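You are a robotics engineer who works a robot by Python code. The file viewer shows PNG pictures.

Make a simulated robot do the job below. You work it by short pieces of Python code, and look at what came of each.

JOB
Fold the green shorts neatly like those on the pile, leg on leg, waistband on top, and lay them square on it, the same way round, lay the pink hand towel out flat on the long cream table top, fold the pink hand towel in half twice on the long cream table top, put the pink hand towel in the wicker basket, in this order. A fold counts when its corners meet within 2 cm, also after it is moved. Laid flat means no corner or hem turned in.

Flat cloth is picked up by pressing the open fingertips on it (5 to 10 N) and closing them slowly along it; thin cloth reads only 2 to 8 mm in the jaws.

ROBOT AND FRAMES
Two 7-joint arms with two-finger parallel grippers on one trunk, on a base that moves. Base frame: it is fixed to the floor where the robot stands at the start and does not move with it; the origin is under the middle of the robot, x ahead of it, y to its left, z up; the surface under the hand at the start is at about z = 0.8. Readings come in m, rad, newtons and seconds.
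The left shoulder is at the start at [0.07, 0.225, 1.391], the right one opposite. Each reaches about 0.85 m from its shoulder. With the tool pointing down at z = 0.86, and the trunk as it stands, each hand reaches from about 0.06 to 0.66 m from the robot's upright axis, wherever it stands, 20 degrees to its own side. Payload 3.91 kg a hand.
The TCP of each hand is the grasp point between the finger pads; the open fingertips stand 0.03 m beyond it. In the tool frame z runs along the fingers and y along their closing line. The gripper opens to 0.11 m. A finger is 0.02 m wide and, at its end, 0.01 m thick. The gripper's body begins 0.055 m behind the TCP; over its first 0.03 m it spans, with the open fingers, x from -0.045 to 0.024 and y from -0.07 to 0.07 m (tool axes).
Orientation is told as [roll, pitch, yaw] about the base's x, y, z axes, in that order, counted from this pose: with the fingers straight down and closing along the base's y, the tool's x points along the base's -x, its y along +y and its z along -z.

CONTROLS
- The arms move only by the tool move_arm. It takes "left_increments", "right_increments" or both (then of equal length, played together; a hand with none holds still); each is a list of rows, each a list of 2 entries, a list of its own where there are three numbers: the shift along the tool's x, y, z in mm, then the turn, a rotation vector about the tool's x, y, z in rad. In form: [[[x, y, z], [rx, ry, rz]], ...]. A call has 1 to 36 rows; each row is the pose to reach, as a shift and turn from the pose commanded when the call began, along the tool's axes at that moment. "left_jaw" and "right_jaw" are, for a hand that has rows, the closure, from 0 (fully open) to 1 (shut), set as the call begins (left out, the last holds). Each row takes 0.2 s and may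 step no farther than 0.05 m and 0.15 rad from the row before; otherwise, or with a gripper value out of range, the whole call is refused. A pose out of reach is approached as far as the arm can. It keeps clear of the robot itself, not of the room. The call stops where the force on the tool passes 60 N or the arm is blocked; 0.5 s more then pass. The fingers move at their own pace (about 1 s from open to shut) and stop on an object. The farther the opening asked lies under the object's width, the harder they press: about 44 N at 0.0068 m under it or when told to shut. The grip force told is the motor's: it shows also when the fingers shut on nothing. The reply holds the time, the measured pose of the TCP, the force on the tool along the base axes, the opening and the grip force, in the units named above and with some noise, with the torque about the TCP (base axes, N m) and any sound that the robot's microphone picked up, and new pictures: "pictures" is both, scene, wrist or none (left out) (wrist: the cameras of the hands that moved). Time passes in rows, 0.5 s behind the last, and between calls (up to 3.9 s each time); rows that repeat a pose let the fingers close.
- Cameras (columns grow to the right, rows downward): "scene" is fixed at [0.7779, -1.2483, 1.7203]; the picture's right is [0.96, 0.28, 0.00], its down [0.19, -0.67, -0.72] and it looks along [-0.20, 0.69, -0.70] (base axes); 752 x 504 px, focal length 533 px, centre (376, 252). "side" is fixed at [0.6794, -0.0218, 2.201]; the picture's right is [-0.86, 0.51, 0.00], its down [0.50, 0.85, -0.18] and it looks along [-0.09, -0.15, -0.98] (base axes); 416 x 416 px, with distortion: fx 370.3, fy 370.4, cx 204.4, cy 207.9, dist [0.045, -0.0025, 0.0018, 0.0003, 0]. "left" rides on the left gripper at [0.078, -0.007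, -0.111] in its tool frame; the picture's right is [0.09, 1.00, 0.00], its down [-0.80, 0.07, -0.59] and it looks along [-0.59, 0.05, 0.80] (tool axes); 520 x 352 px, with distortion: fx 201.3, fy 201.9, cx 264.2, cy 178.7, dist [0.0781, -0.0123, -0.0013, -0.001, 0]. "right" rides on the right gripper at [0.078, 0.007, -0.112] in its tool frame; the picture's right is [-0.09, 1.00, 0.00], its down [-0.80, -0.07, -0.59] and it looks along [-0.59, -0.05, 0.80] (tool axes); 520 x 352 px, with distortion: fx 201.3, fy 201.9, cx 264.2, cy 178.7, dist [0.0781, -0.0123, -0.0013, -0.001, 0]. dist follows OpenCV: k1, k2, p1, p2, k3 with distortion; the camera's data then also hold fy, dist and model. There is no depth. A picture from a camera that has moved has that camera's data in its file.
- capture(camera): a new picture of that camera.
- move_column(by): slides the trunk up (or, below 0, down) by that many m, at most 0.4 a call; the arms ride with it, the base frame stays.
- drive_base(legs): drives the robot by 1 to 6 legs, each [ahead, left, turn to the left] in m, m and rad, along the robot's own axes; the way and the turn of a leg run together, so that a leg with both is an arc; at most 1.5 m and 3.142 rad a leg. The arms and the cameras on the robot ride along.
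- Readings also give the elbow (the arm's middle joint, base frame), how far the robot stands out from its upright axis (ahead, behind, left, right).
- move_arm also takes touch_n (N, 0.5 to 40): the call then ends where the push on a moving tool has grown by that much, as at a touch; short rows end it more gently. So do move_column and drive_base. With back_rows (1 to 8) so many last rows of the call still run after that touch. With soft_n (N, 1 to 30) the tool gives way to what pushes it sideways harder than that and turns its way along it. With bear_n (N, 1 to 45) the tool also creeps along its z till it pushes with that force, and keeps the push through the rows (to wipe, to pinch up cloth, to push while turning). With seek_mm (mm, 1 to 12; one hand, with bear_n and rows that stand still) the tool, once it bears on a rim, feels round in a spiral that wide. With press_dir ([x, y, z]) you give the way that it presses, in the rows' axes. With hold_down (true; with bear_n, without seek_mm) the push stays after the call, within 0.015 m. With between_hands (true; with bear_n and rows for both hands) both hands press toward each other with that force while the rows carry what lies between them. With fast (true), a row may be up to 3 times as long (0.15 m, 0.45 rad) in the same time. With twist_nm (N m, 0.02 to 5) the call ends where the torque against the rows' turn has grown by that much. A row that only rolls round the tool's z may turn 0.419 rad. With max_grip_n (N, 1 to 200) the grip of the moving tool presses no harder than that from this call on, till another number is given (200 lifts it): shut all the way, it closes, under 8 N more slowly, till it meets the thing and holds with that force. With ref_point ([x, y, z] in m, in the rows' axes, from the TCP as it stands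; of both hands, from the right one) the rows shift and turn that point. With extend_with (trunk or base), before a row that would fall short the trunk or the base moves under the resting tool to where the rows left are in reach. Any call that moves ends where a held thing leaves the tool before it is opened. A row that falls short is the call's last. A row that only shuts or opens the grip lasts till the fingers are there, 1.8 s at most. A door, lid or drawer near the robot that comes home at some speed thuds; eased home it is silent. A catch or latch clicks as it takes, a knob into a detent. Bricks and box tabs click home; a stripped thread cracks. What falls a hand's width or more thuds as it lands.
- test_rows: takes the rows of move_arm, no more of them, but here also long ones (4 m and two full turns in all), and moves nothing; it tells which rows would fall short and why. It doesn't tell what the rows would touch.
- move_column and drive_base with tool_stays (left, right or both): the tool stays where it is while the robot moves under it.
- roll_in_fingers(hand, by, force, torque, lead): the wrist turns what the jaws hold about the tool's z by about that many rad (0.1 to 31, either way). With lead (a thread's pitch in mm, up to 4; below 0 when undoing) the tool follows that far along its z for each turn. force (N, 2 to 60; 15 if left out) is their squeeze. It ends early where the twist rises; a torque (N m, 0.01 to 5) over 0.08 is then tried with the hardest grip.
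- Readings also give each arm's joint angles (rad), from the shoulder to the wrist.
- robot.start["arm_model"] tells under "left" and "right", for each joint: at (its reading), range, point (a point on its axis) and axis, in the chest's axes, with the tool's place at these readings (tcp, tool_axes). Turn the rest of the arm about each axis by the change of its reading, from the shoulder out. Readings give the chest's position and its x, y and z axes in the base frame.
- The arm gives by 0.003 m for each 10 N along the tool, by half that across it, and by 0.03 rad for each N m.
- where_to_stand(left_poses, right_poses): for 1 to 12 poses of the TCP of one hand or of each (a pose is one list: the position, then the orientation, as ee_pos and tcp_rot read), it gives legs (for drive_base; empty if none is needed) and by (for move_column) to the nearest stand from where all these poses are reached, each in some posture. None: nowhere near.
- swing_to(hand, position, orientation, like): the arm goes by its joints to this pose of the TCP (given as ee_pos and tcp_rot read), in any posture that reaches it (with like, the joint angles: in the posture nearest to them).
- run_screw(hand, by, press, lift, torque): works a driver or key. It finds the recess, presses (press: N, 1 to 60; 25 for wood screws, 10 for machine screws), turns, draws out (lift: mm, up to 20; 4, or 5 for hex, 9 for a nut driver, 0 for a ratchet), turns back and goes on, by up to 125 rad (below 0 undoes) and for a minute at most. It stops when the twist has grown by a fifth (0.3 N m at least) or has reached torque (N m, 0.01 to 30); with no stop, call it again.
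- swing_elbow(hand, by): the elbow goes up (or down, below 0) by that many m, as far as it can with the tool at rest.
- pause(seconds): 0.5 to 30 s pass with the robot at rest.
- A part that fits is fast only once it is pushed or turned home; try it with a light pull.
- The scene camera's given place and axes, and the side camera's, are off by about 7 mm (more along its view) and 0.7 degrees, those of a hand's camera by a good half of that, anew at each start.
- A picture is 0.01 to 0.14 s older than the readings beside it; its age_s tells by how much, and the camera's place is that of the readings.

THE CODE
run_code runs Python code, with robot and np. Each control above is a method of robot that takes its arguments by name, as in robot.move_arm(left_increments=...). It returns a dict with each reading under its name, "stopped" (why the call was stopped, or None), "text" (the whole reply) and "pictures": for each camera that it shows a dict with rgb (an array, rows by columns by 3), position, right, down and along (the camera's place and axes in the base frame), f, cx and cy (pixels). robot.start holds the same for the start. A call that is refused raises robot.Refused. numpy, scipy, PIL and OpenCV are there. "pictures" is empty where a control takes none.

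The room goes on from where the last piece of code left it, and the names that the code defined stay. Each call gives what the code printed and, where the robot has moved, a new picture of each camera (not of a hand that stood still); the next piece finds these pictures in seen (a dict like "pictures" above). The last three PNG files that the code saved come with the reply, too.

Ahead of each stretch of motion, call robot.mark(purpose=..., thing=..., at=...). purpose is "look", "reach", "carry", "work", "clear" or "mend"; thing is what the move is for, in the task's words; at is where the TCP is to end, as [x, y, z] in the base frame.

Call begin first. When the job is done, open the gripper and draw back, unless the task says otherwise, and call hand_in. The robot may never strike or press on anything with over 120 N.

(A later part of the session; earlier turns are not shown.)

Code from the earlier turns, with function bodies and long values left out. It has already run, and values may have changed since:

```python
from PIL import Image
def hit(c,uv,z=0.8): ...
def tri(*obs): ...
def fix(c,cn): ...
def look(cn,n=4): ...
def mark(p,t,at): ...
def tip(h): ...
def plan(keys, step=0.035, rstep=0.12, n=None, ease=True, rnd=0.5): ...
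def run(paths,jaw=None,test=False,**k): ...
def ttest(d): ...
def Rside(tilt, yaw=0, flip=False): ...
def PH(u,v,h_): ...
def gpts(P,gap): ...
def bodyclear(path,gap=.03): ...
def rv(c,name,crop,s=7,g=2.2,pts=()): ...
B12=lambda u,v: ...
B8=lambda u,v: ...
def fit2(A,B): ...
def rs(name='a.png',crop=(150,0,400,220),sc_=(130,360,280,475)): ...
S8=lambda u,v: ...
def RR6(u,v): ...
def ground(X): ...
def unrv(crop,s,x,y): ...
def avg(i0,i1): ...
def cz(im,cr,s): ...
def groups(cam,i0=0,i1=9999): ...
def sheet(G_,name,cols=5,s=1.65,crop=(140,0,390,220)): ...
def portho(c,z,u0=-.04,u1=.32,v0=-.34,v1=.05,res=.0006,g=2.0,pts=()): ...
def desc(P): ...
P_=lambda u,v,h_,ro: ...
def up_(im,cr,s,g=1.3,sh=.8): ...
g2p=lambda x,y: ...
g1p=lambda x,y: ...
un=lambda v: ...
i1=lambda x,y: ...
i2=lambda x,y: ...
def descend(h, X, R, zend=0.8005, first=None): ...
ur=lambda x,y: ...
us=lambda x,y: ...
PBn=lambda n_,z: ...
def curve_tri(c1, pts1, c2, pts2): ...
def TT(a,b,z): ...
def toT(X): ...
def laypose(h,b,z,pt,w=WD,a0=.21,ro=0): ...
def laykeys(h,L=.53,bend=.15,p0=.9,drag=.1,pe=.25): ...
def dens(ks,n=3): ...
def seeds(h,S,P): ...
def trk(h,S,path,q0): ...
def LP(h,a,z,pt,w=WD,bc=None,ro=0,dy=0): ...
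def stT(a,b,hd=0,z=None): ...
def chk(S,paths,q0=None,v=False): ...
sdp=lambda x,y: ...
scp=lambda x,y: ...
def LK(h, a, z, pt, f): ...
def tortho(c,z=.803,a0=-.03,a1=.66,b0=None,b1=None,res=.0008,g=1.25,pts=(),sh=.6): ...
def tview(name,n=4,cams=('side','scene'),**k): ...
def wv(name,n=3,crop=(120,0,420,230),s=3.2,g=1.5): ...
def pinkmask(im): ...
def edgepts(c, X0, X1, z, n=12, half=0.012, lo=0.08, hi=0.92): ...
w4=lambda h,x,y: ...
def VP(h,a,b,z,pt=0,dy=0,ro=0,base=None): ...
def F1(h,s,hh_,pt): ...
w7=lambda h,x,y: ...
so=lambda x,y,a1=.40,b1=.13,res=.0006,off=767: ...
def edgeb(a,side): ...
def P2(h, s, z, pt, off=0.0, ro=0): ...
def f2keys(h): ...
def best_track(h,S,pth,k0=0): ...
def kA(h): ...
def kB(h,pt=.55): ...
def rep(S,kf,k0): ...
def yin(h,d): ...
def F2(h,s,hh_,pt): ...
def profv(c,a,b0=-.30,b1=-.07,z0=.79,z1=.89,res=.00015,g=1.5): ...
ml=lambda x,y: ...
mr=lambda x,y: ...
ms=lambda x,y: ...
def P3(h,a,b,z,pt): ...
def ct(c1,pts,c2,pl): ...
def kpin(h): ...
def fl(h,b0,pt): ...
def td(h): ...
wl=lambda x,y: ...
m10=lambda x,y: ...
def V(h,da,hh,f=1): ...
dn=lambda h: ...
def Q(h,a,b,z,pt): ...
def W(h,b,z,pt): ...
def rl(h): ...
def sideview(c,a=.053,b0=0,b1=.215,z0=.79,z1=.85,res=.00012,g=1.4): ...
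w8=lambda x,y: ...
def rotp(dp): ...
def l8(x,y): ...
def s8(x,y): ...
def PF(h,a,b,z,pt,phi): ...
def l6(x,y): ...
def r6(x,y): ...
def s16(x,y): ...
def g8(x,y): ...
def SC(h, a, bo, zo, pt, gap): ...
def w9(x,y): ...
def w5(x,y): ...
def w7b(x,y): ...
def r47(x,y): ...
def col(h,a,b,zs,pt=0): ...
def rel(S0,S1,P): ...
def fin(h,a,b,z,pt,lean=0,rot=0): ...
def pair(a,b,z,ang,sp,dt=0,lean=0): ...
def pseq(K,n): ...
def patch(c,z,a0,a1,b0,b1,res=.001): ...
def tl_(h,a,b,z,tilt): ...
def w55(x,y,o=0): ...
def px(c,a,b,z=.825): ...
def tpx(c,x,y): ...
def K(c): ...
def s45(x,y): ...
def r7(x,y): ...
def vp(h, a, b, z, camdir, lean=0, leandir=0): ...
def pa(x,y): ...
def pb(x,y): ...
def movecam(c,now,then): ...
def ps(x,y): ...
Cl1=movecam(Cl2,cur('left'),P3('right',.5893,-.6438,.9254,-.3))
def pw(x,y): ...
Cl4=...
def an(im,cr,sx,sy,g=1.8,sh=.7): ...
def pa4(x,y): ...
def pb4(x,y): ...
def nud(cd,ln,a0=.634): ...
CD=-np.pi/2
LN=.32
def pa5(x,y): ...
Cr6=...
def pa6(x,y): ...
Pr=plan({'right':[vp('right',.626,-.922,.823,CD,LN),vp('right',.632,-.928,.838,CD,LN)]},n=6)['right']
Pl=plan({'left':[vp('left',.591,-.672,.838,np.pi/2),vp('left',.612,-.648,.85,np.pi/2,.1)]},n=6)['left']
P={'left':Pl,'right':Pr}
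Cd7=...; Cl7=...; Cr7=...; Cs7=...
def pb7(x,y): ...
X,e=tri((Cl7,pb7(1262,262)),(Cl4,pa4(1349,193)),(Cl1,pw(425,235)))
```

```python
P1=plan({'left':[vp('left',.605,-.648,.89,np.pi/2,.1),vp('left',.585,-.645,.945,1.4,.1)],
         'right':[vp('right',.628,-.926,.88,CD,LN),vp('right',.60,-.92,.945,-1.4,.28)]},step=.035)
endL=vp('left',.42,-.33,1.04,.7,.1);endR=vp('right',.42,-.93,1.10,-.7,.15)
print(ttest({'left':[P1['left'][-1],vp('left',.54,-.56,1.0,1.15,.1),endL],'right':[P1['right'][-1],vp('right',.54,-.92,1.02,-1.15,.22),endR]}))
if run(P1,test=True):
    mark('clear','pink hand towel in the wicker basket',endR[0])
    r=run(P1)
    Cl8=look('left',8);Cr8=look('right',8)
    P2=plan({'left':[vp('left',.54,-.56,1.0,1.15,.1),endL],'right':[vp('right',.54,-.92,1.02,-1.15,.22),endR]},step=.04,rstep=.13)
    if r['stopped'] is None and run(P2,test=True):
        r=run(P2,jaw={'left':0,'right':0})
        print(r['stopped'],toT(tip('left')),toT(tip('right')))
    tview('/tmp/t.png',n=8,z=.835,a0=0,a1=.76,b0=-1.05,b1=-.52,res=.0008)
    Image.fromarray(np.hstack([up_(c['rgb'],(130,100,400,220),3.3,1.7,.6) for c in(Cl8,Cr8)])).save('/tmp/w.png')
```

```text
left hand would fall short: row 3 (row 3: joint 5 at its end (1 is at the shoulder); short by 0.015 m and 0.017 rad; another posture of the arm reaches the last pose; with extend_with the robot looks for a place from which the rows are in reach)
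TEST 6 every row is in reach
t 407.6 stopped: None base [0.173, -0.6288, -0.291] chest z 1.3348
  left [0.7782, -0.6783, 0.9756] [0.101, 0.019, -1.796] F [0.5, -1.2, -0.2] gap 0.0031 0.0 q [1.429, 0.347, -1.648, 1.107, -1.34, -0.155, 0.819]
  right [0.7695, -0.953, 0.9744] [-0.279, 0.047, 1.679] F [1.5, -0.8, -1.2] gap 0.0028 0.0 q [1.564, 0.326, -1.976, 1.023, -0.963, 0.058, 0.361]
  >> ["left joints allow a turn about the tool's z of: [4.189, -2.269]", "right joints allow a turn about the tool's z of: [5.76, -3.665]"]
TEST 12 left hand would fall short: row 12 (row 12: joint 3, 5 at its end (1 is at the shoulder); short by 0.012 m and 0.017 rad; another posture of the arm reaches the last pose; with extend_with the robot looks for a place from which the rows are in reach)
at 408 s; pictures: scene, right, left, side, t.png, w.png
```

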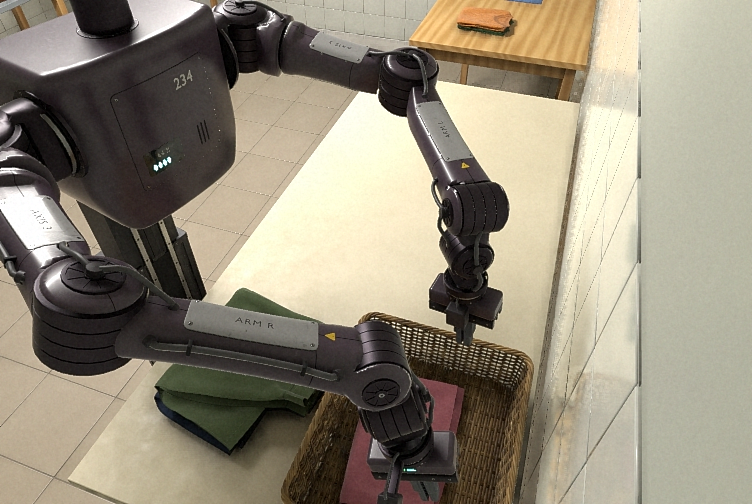

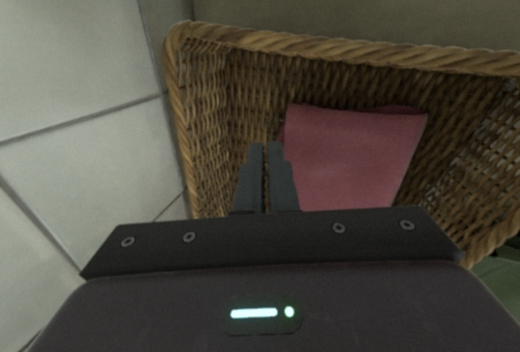

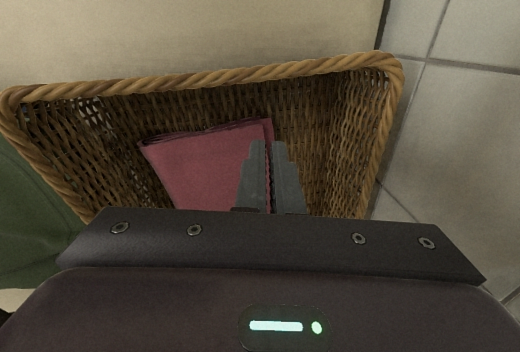

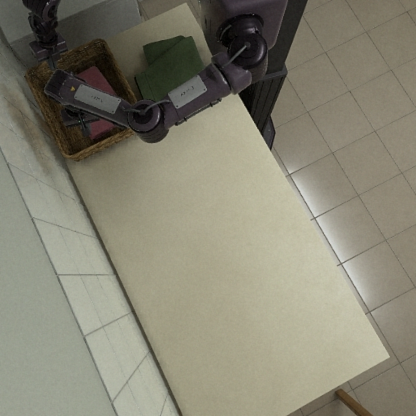

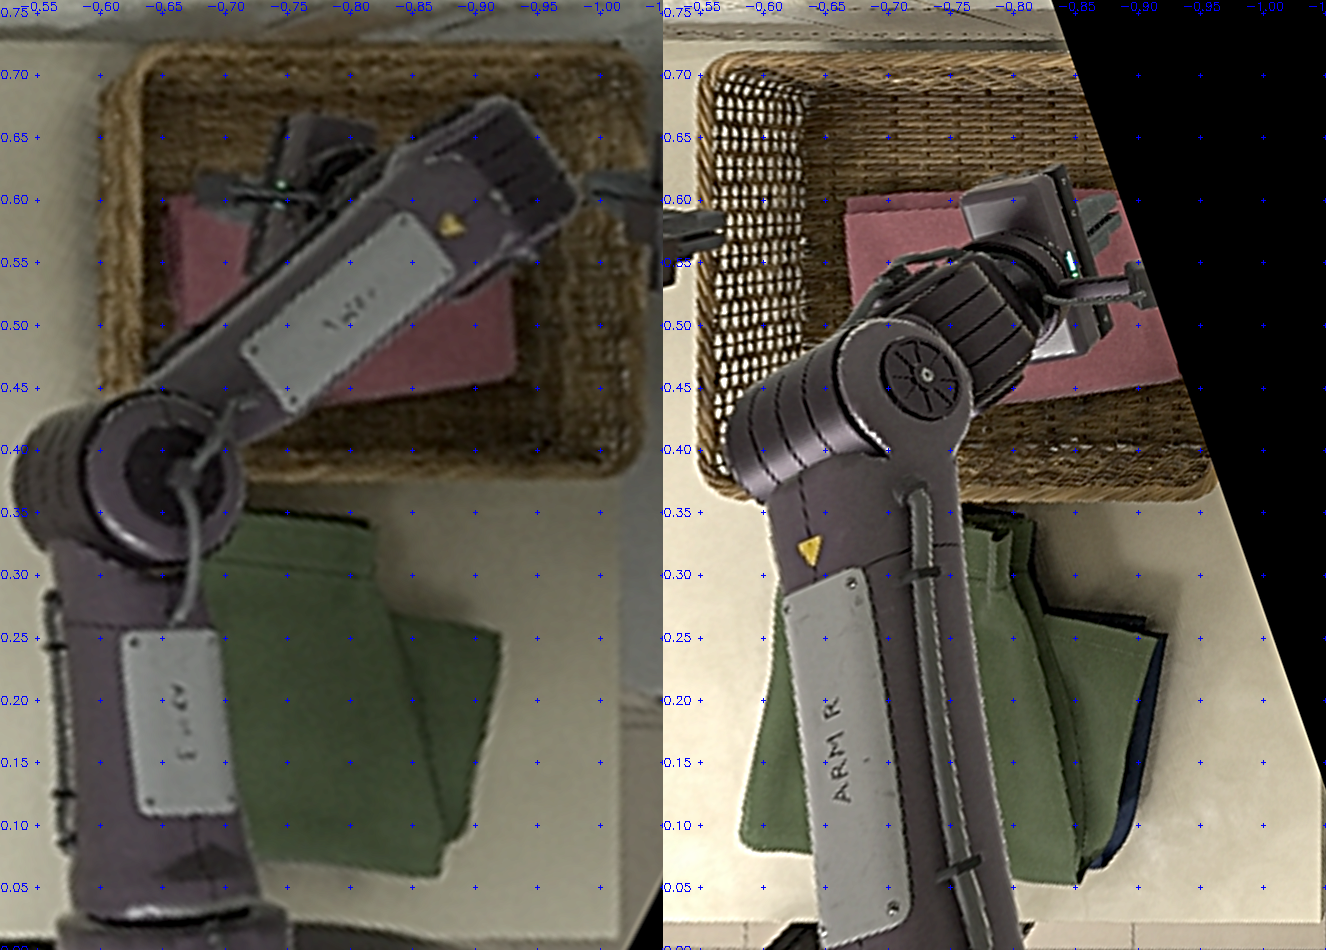

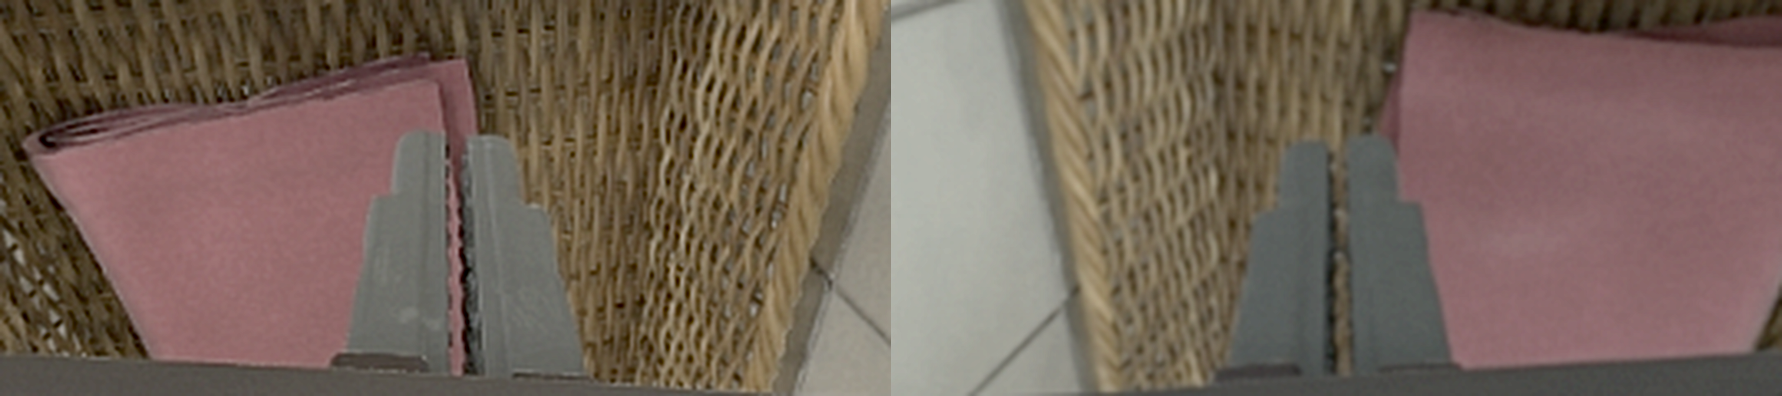

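```python
ok=False
for endL in (vp('left',.46,-.38,1.0,.9,.25),vp('left',.48,-.42,.99,1.0,.3)):
    endR=vp('right',.49,-.90,1.04,-1.0,.35)
    P2=plan({'left':[vp('left',.545,-.56,.985,1.2,.17),endL],'right':[vp('right',.555,-.912,1.0,-1.22,.31),endR]},step=.04,rstep=.13)
    if run(P2,test=True): ok=True;break
if ok:
    mark('clear','pink hand towel in the wicker basket',endL[0])
    r=run(P2,jaw={'left':0,'right':0})
    print(r['stopped'],toT(tip('left')),toT(tip('right')))
    tview('/tmp/t.png',n=8,z=.84,a0=0,a1=.76,b0=-1.05,b1=-.52,res=.0008)
    wv('/tmp/w.png',n=6,crop=(0,0,520,260),s=1.7,g=1.5)
    def st(c): return tortho(c,z=.84,a0=0,a1=.76,b0=-1.05,b1=-.52,res=.0008)
    Image.fromarray(np.hstack([st(fix(robot.start['pictures'][cn],cn)) for cn in('side','scene')])).save('/tmp/t0.png')
```

```text
TEST 10 every row is in reach
t 410.7 stopped: None base [0.173, -0.6288, -0.291] chest z 1.3338
  left [0.6644, -0.4053, 1.03] [0.192, 0.159, -2.281] F [-1.3, -0.6, 0.3] gap 0.11 0.1 q [1.682, 1.445, -1.854, 2.145, -1.267, -0.286, 0.229]
  right [0.6623, -0.9246, 1.069] [-0.295, 0.183, 2.054] F [0.3, -1.1, -1.1] gap 0.1096 0.1 q [1.829, 0.67, -1.957, 1.759, -1.082, -0.105, 0.276]
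  >> ["left joints allow a turn about the tool's z of: [3.142, -2.793]", "right joints allow a turn about the tool's z of: [2.793, -3.491]"]
None [ 0.4601 -0.3799  1.0009] [ 0.4903 -0.8987  1.0408]
at 411 s; pictures: scene, right, left, side, t.png, w.png, t0.png
```

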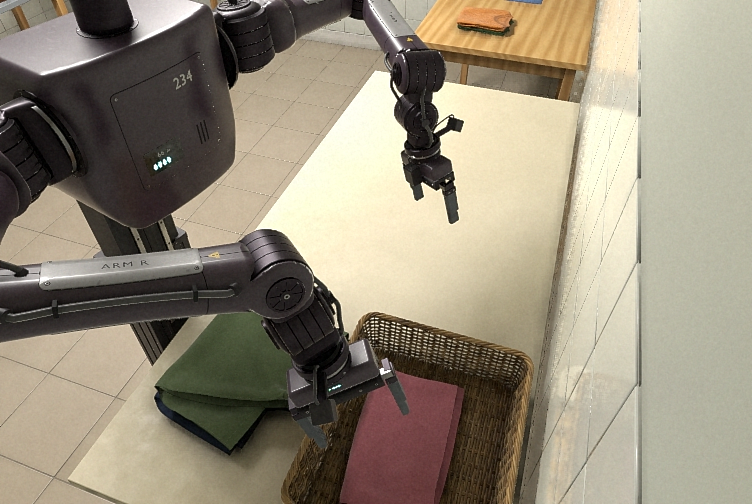

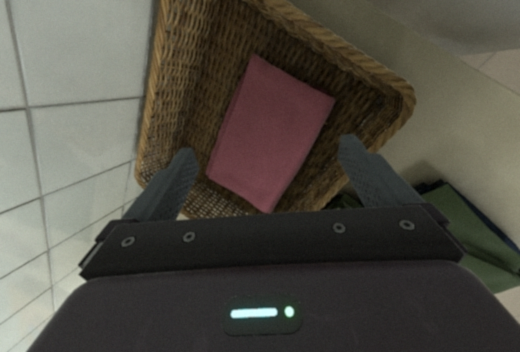

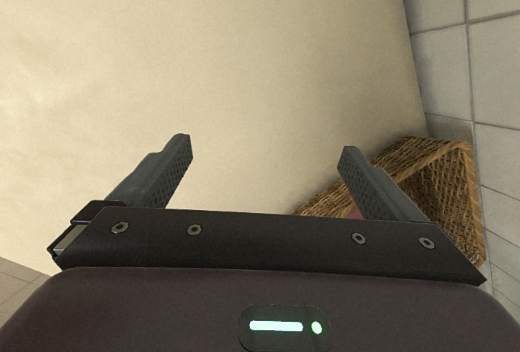

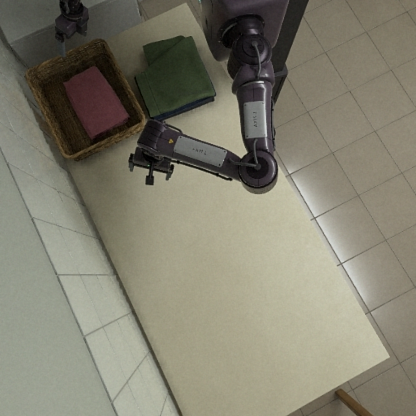

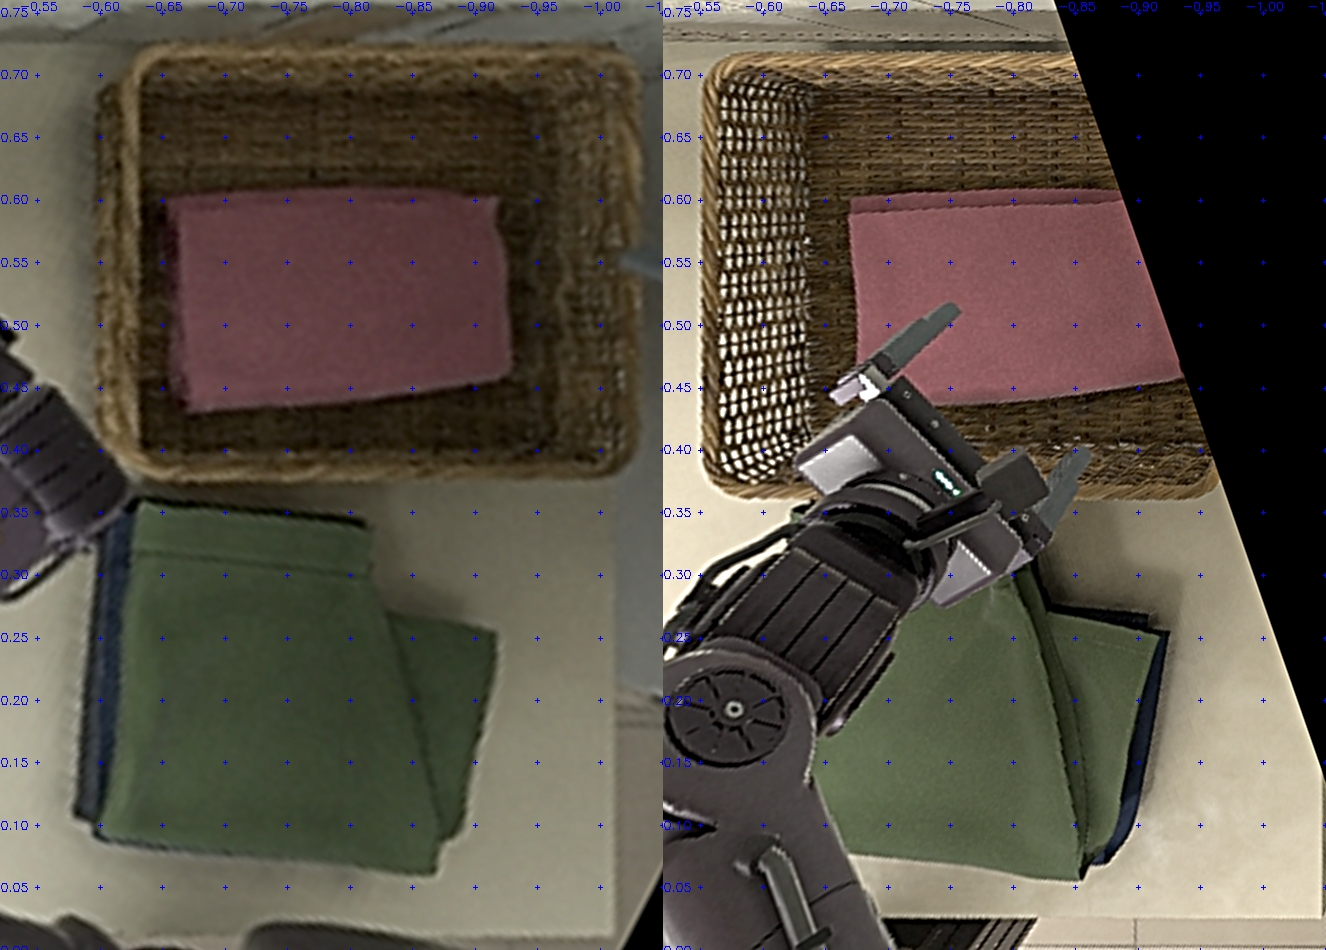

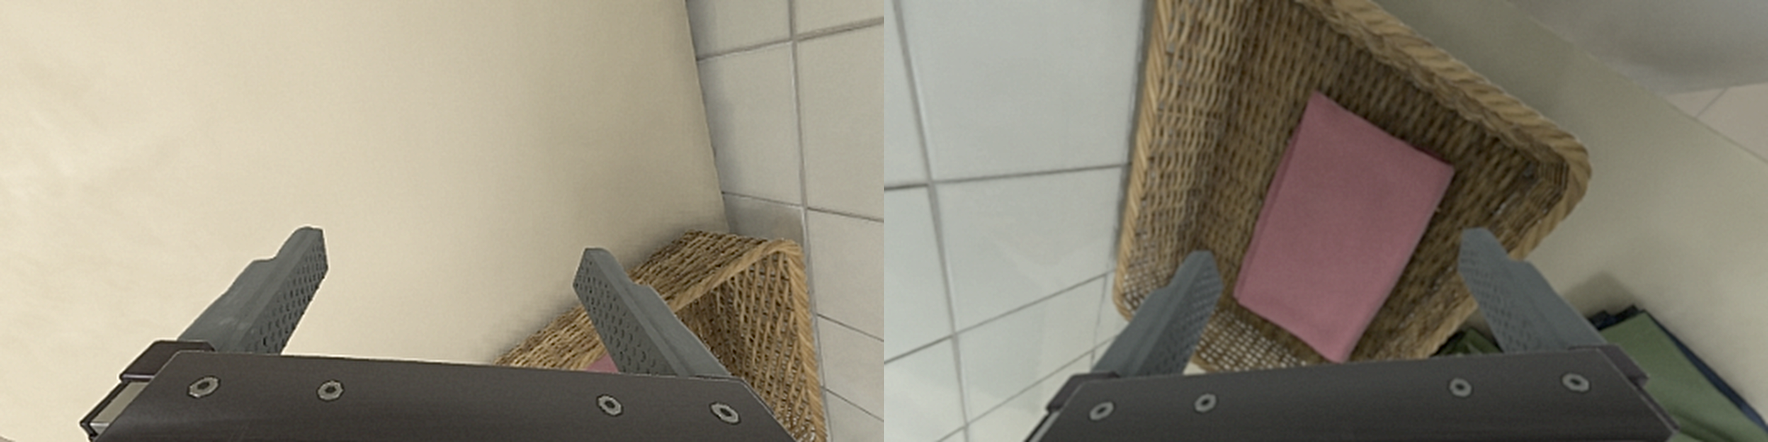

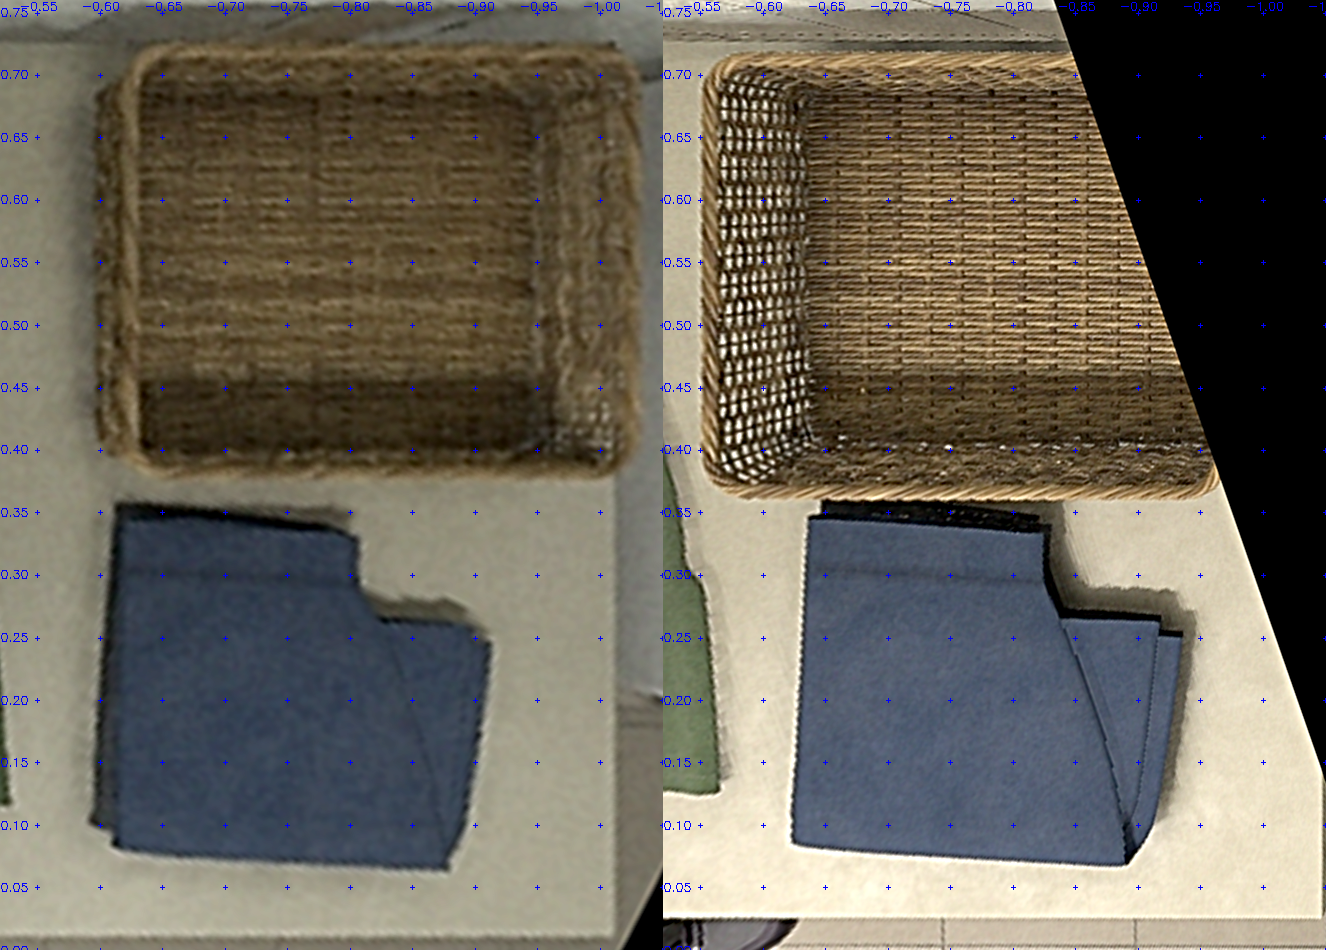

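Request:
hand_in()

```text
Handed in.
```

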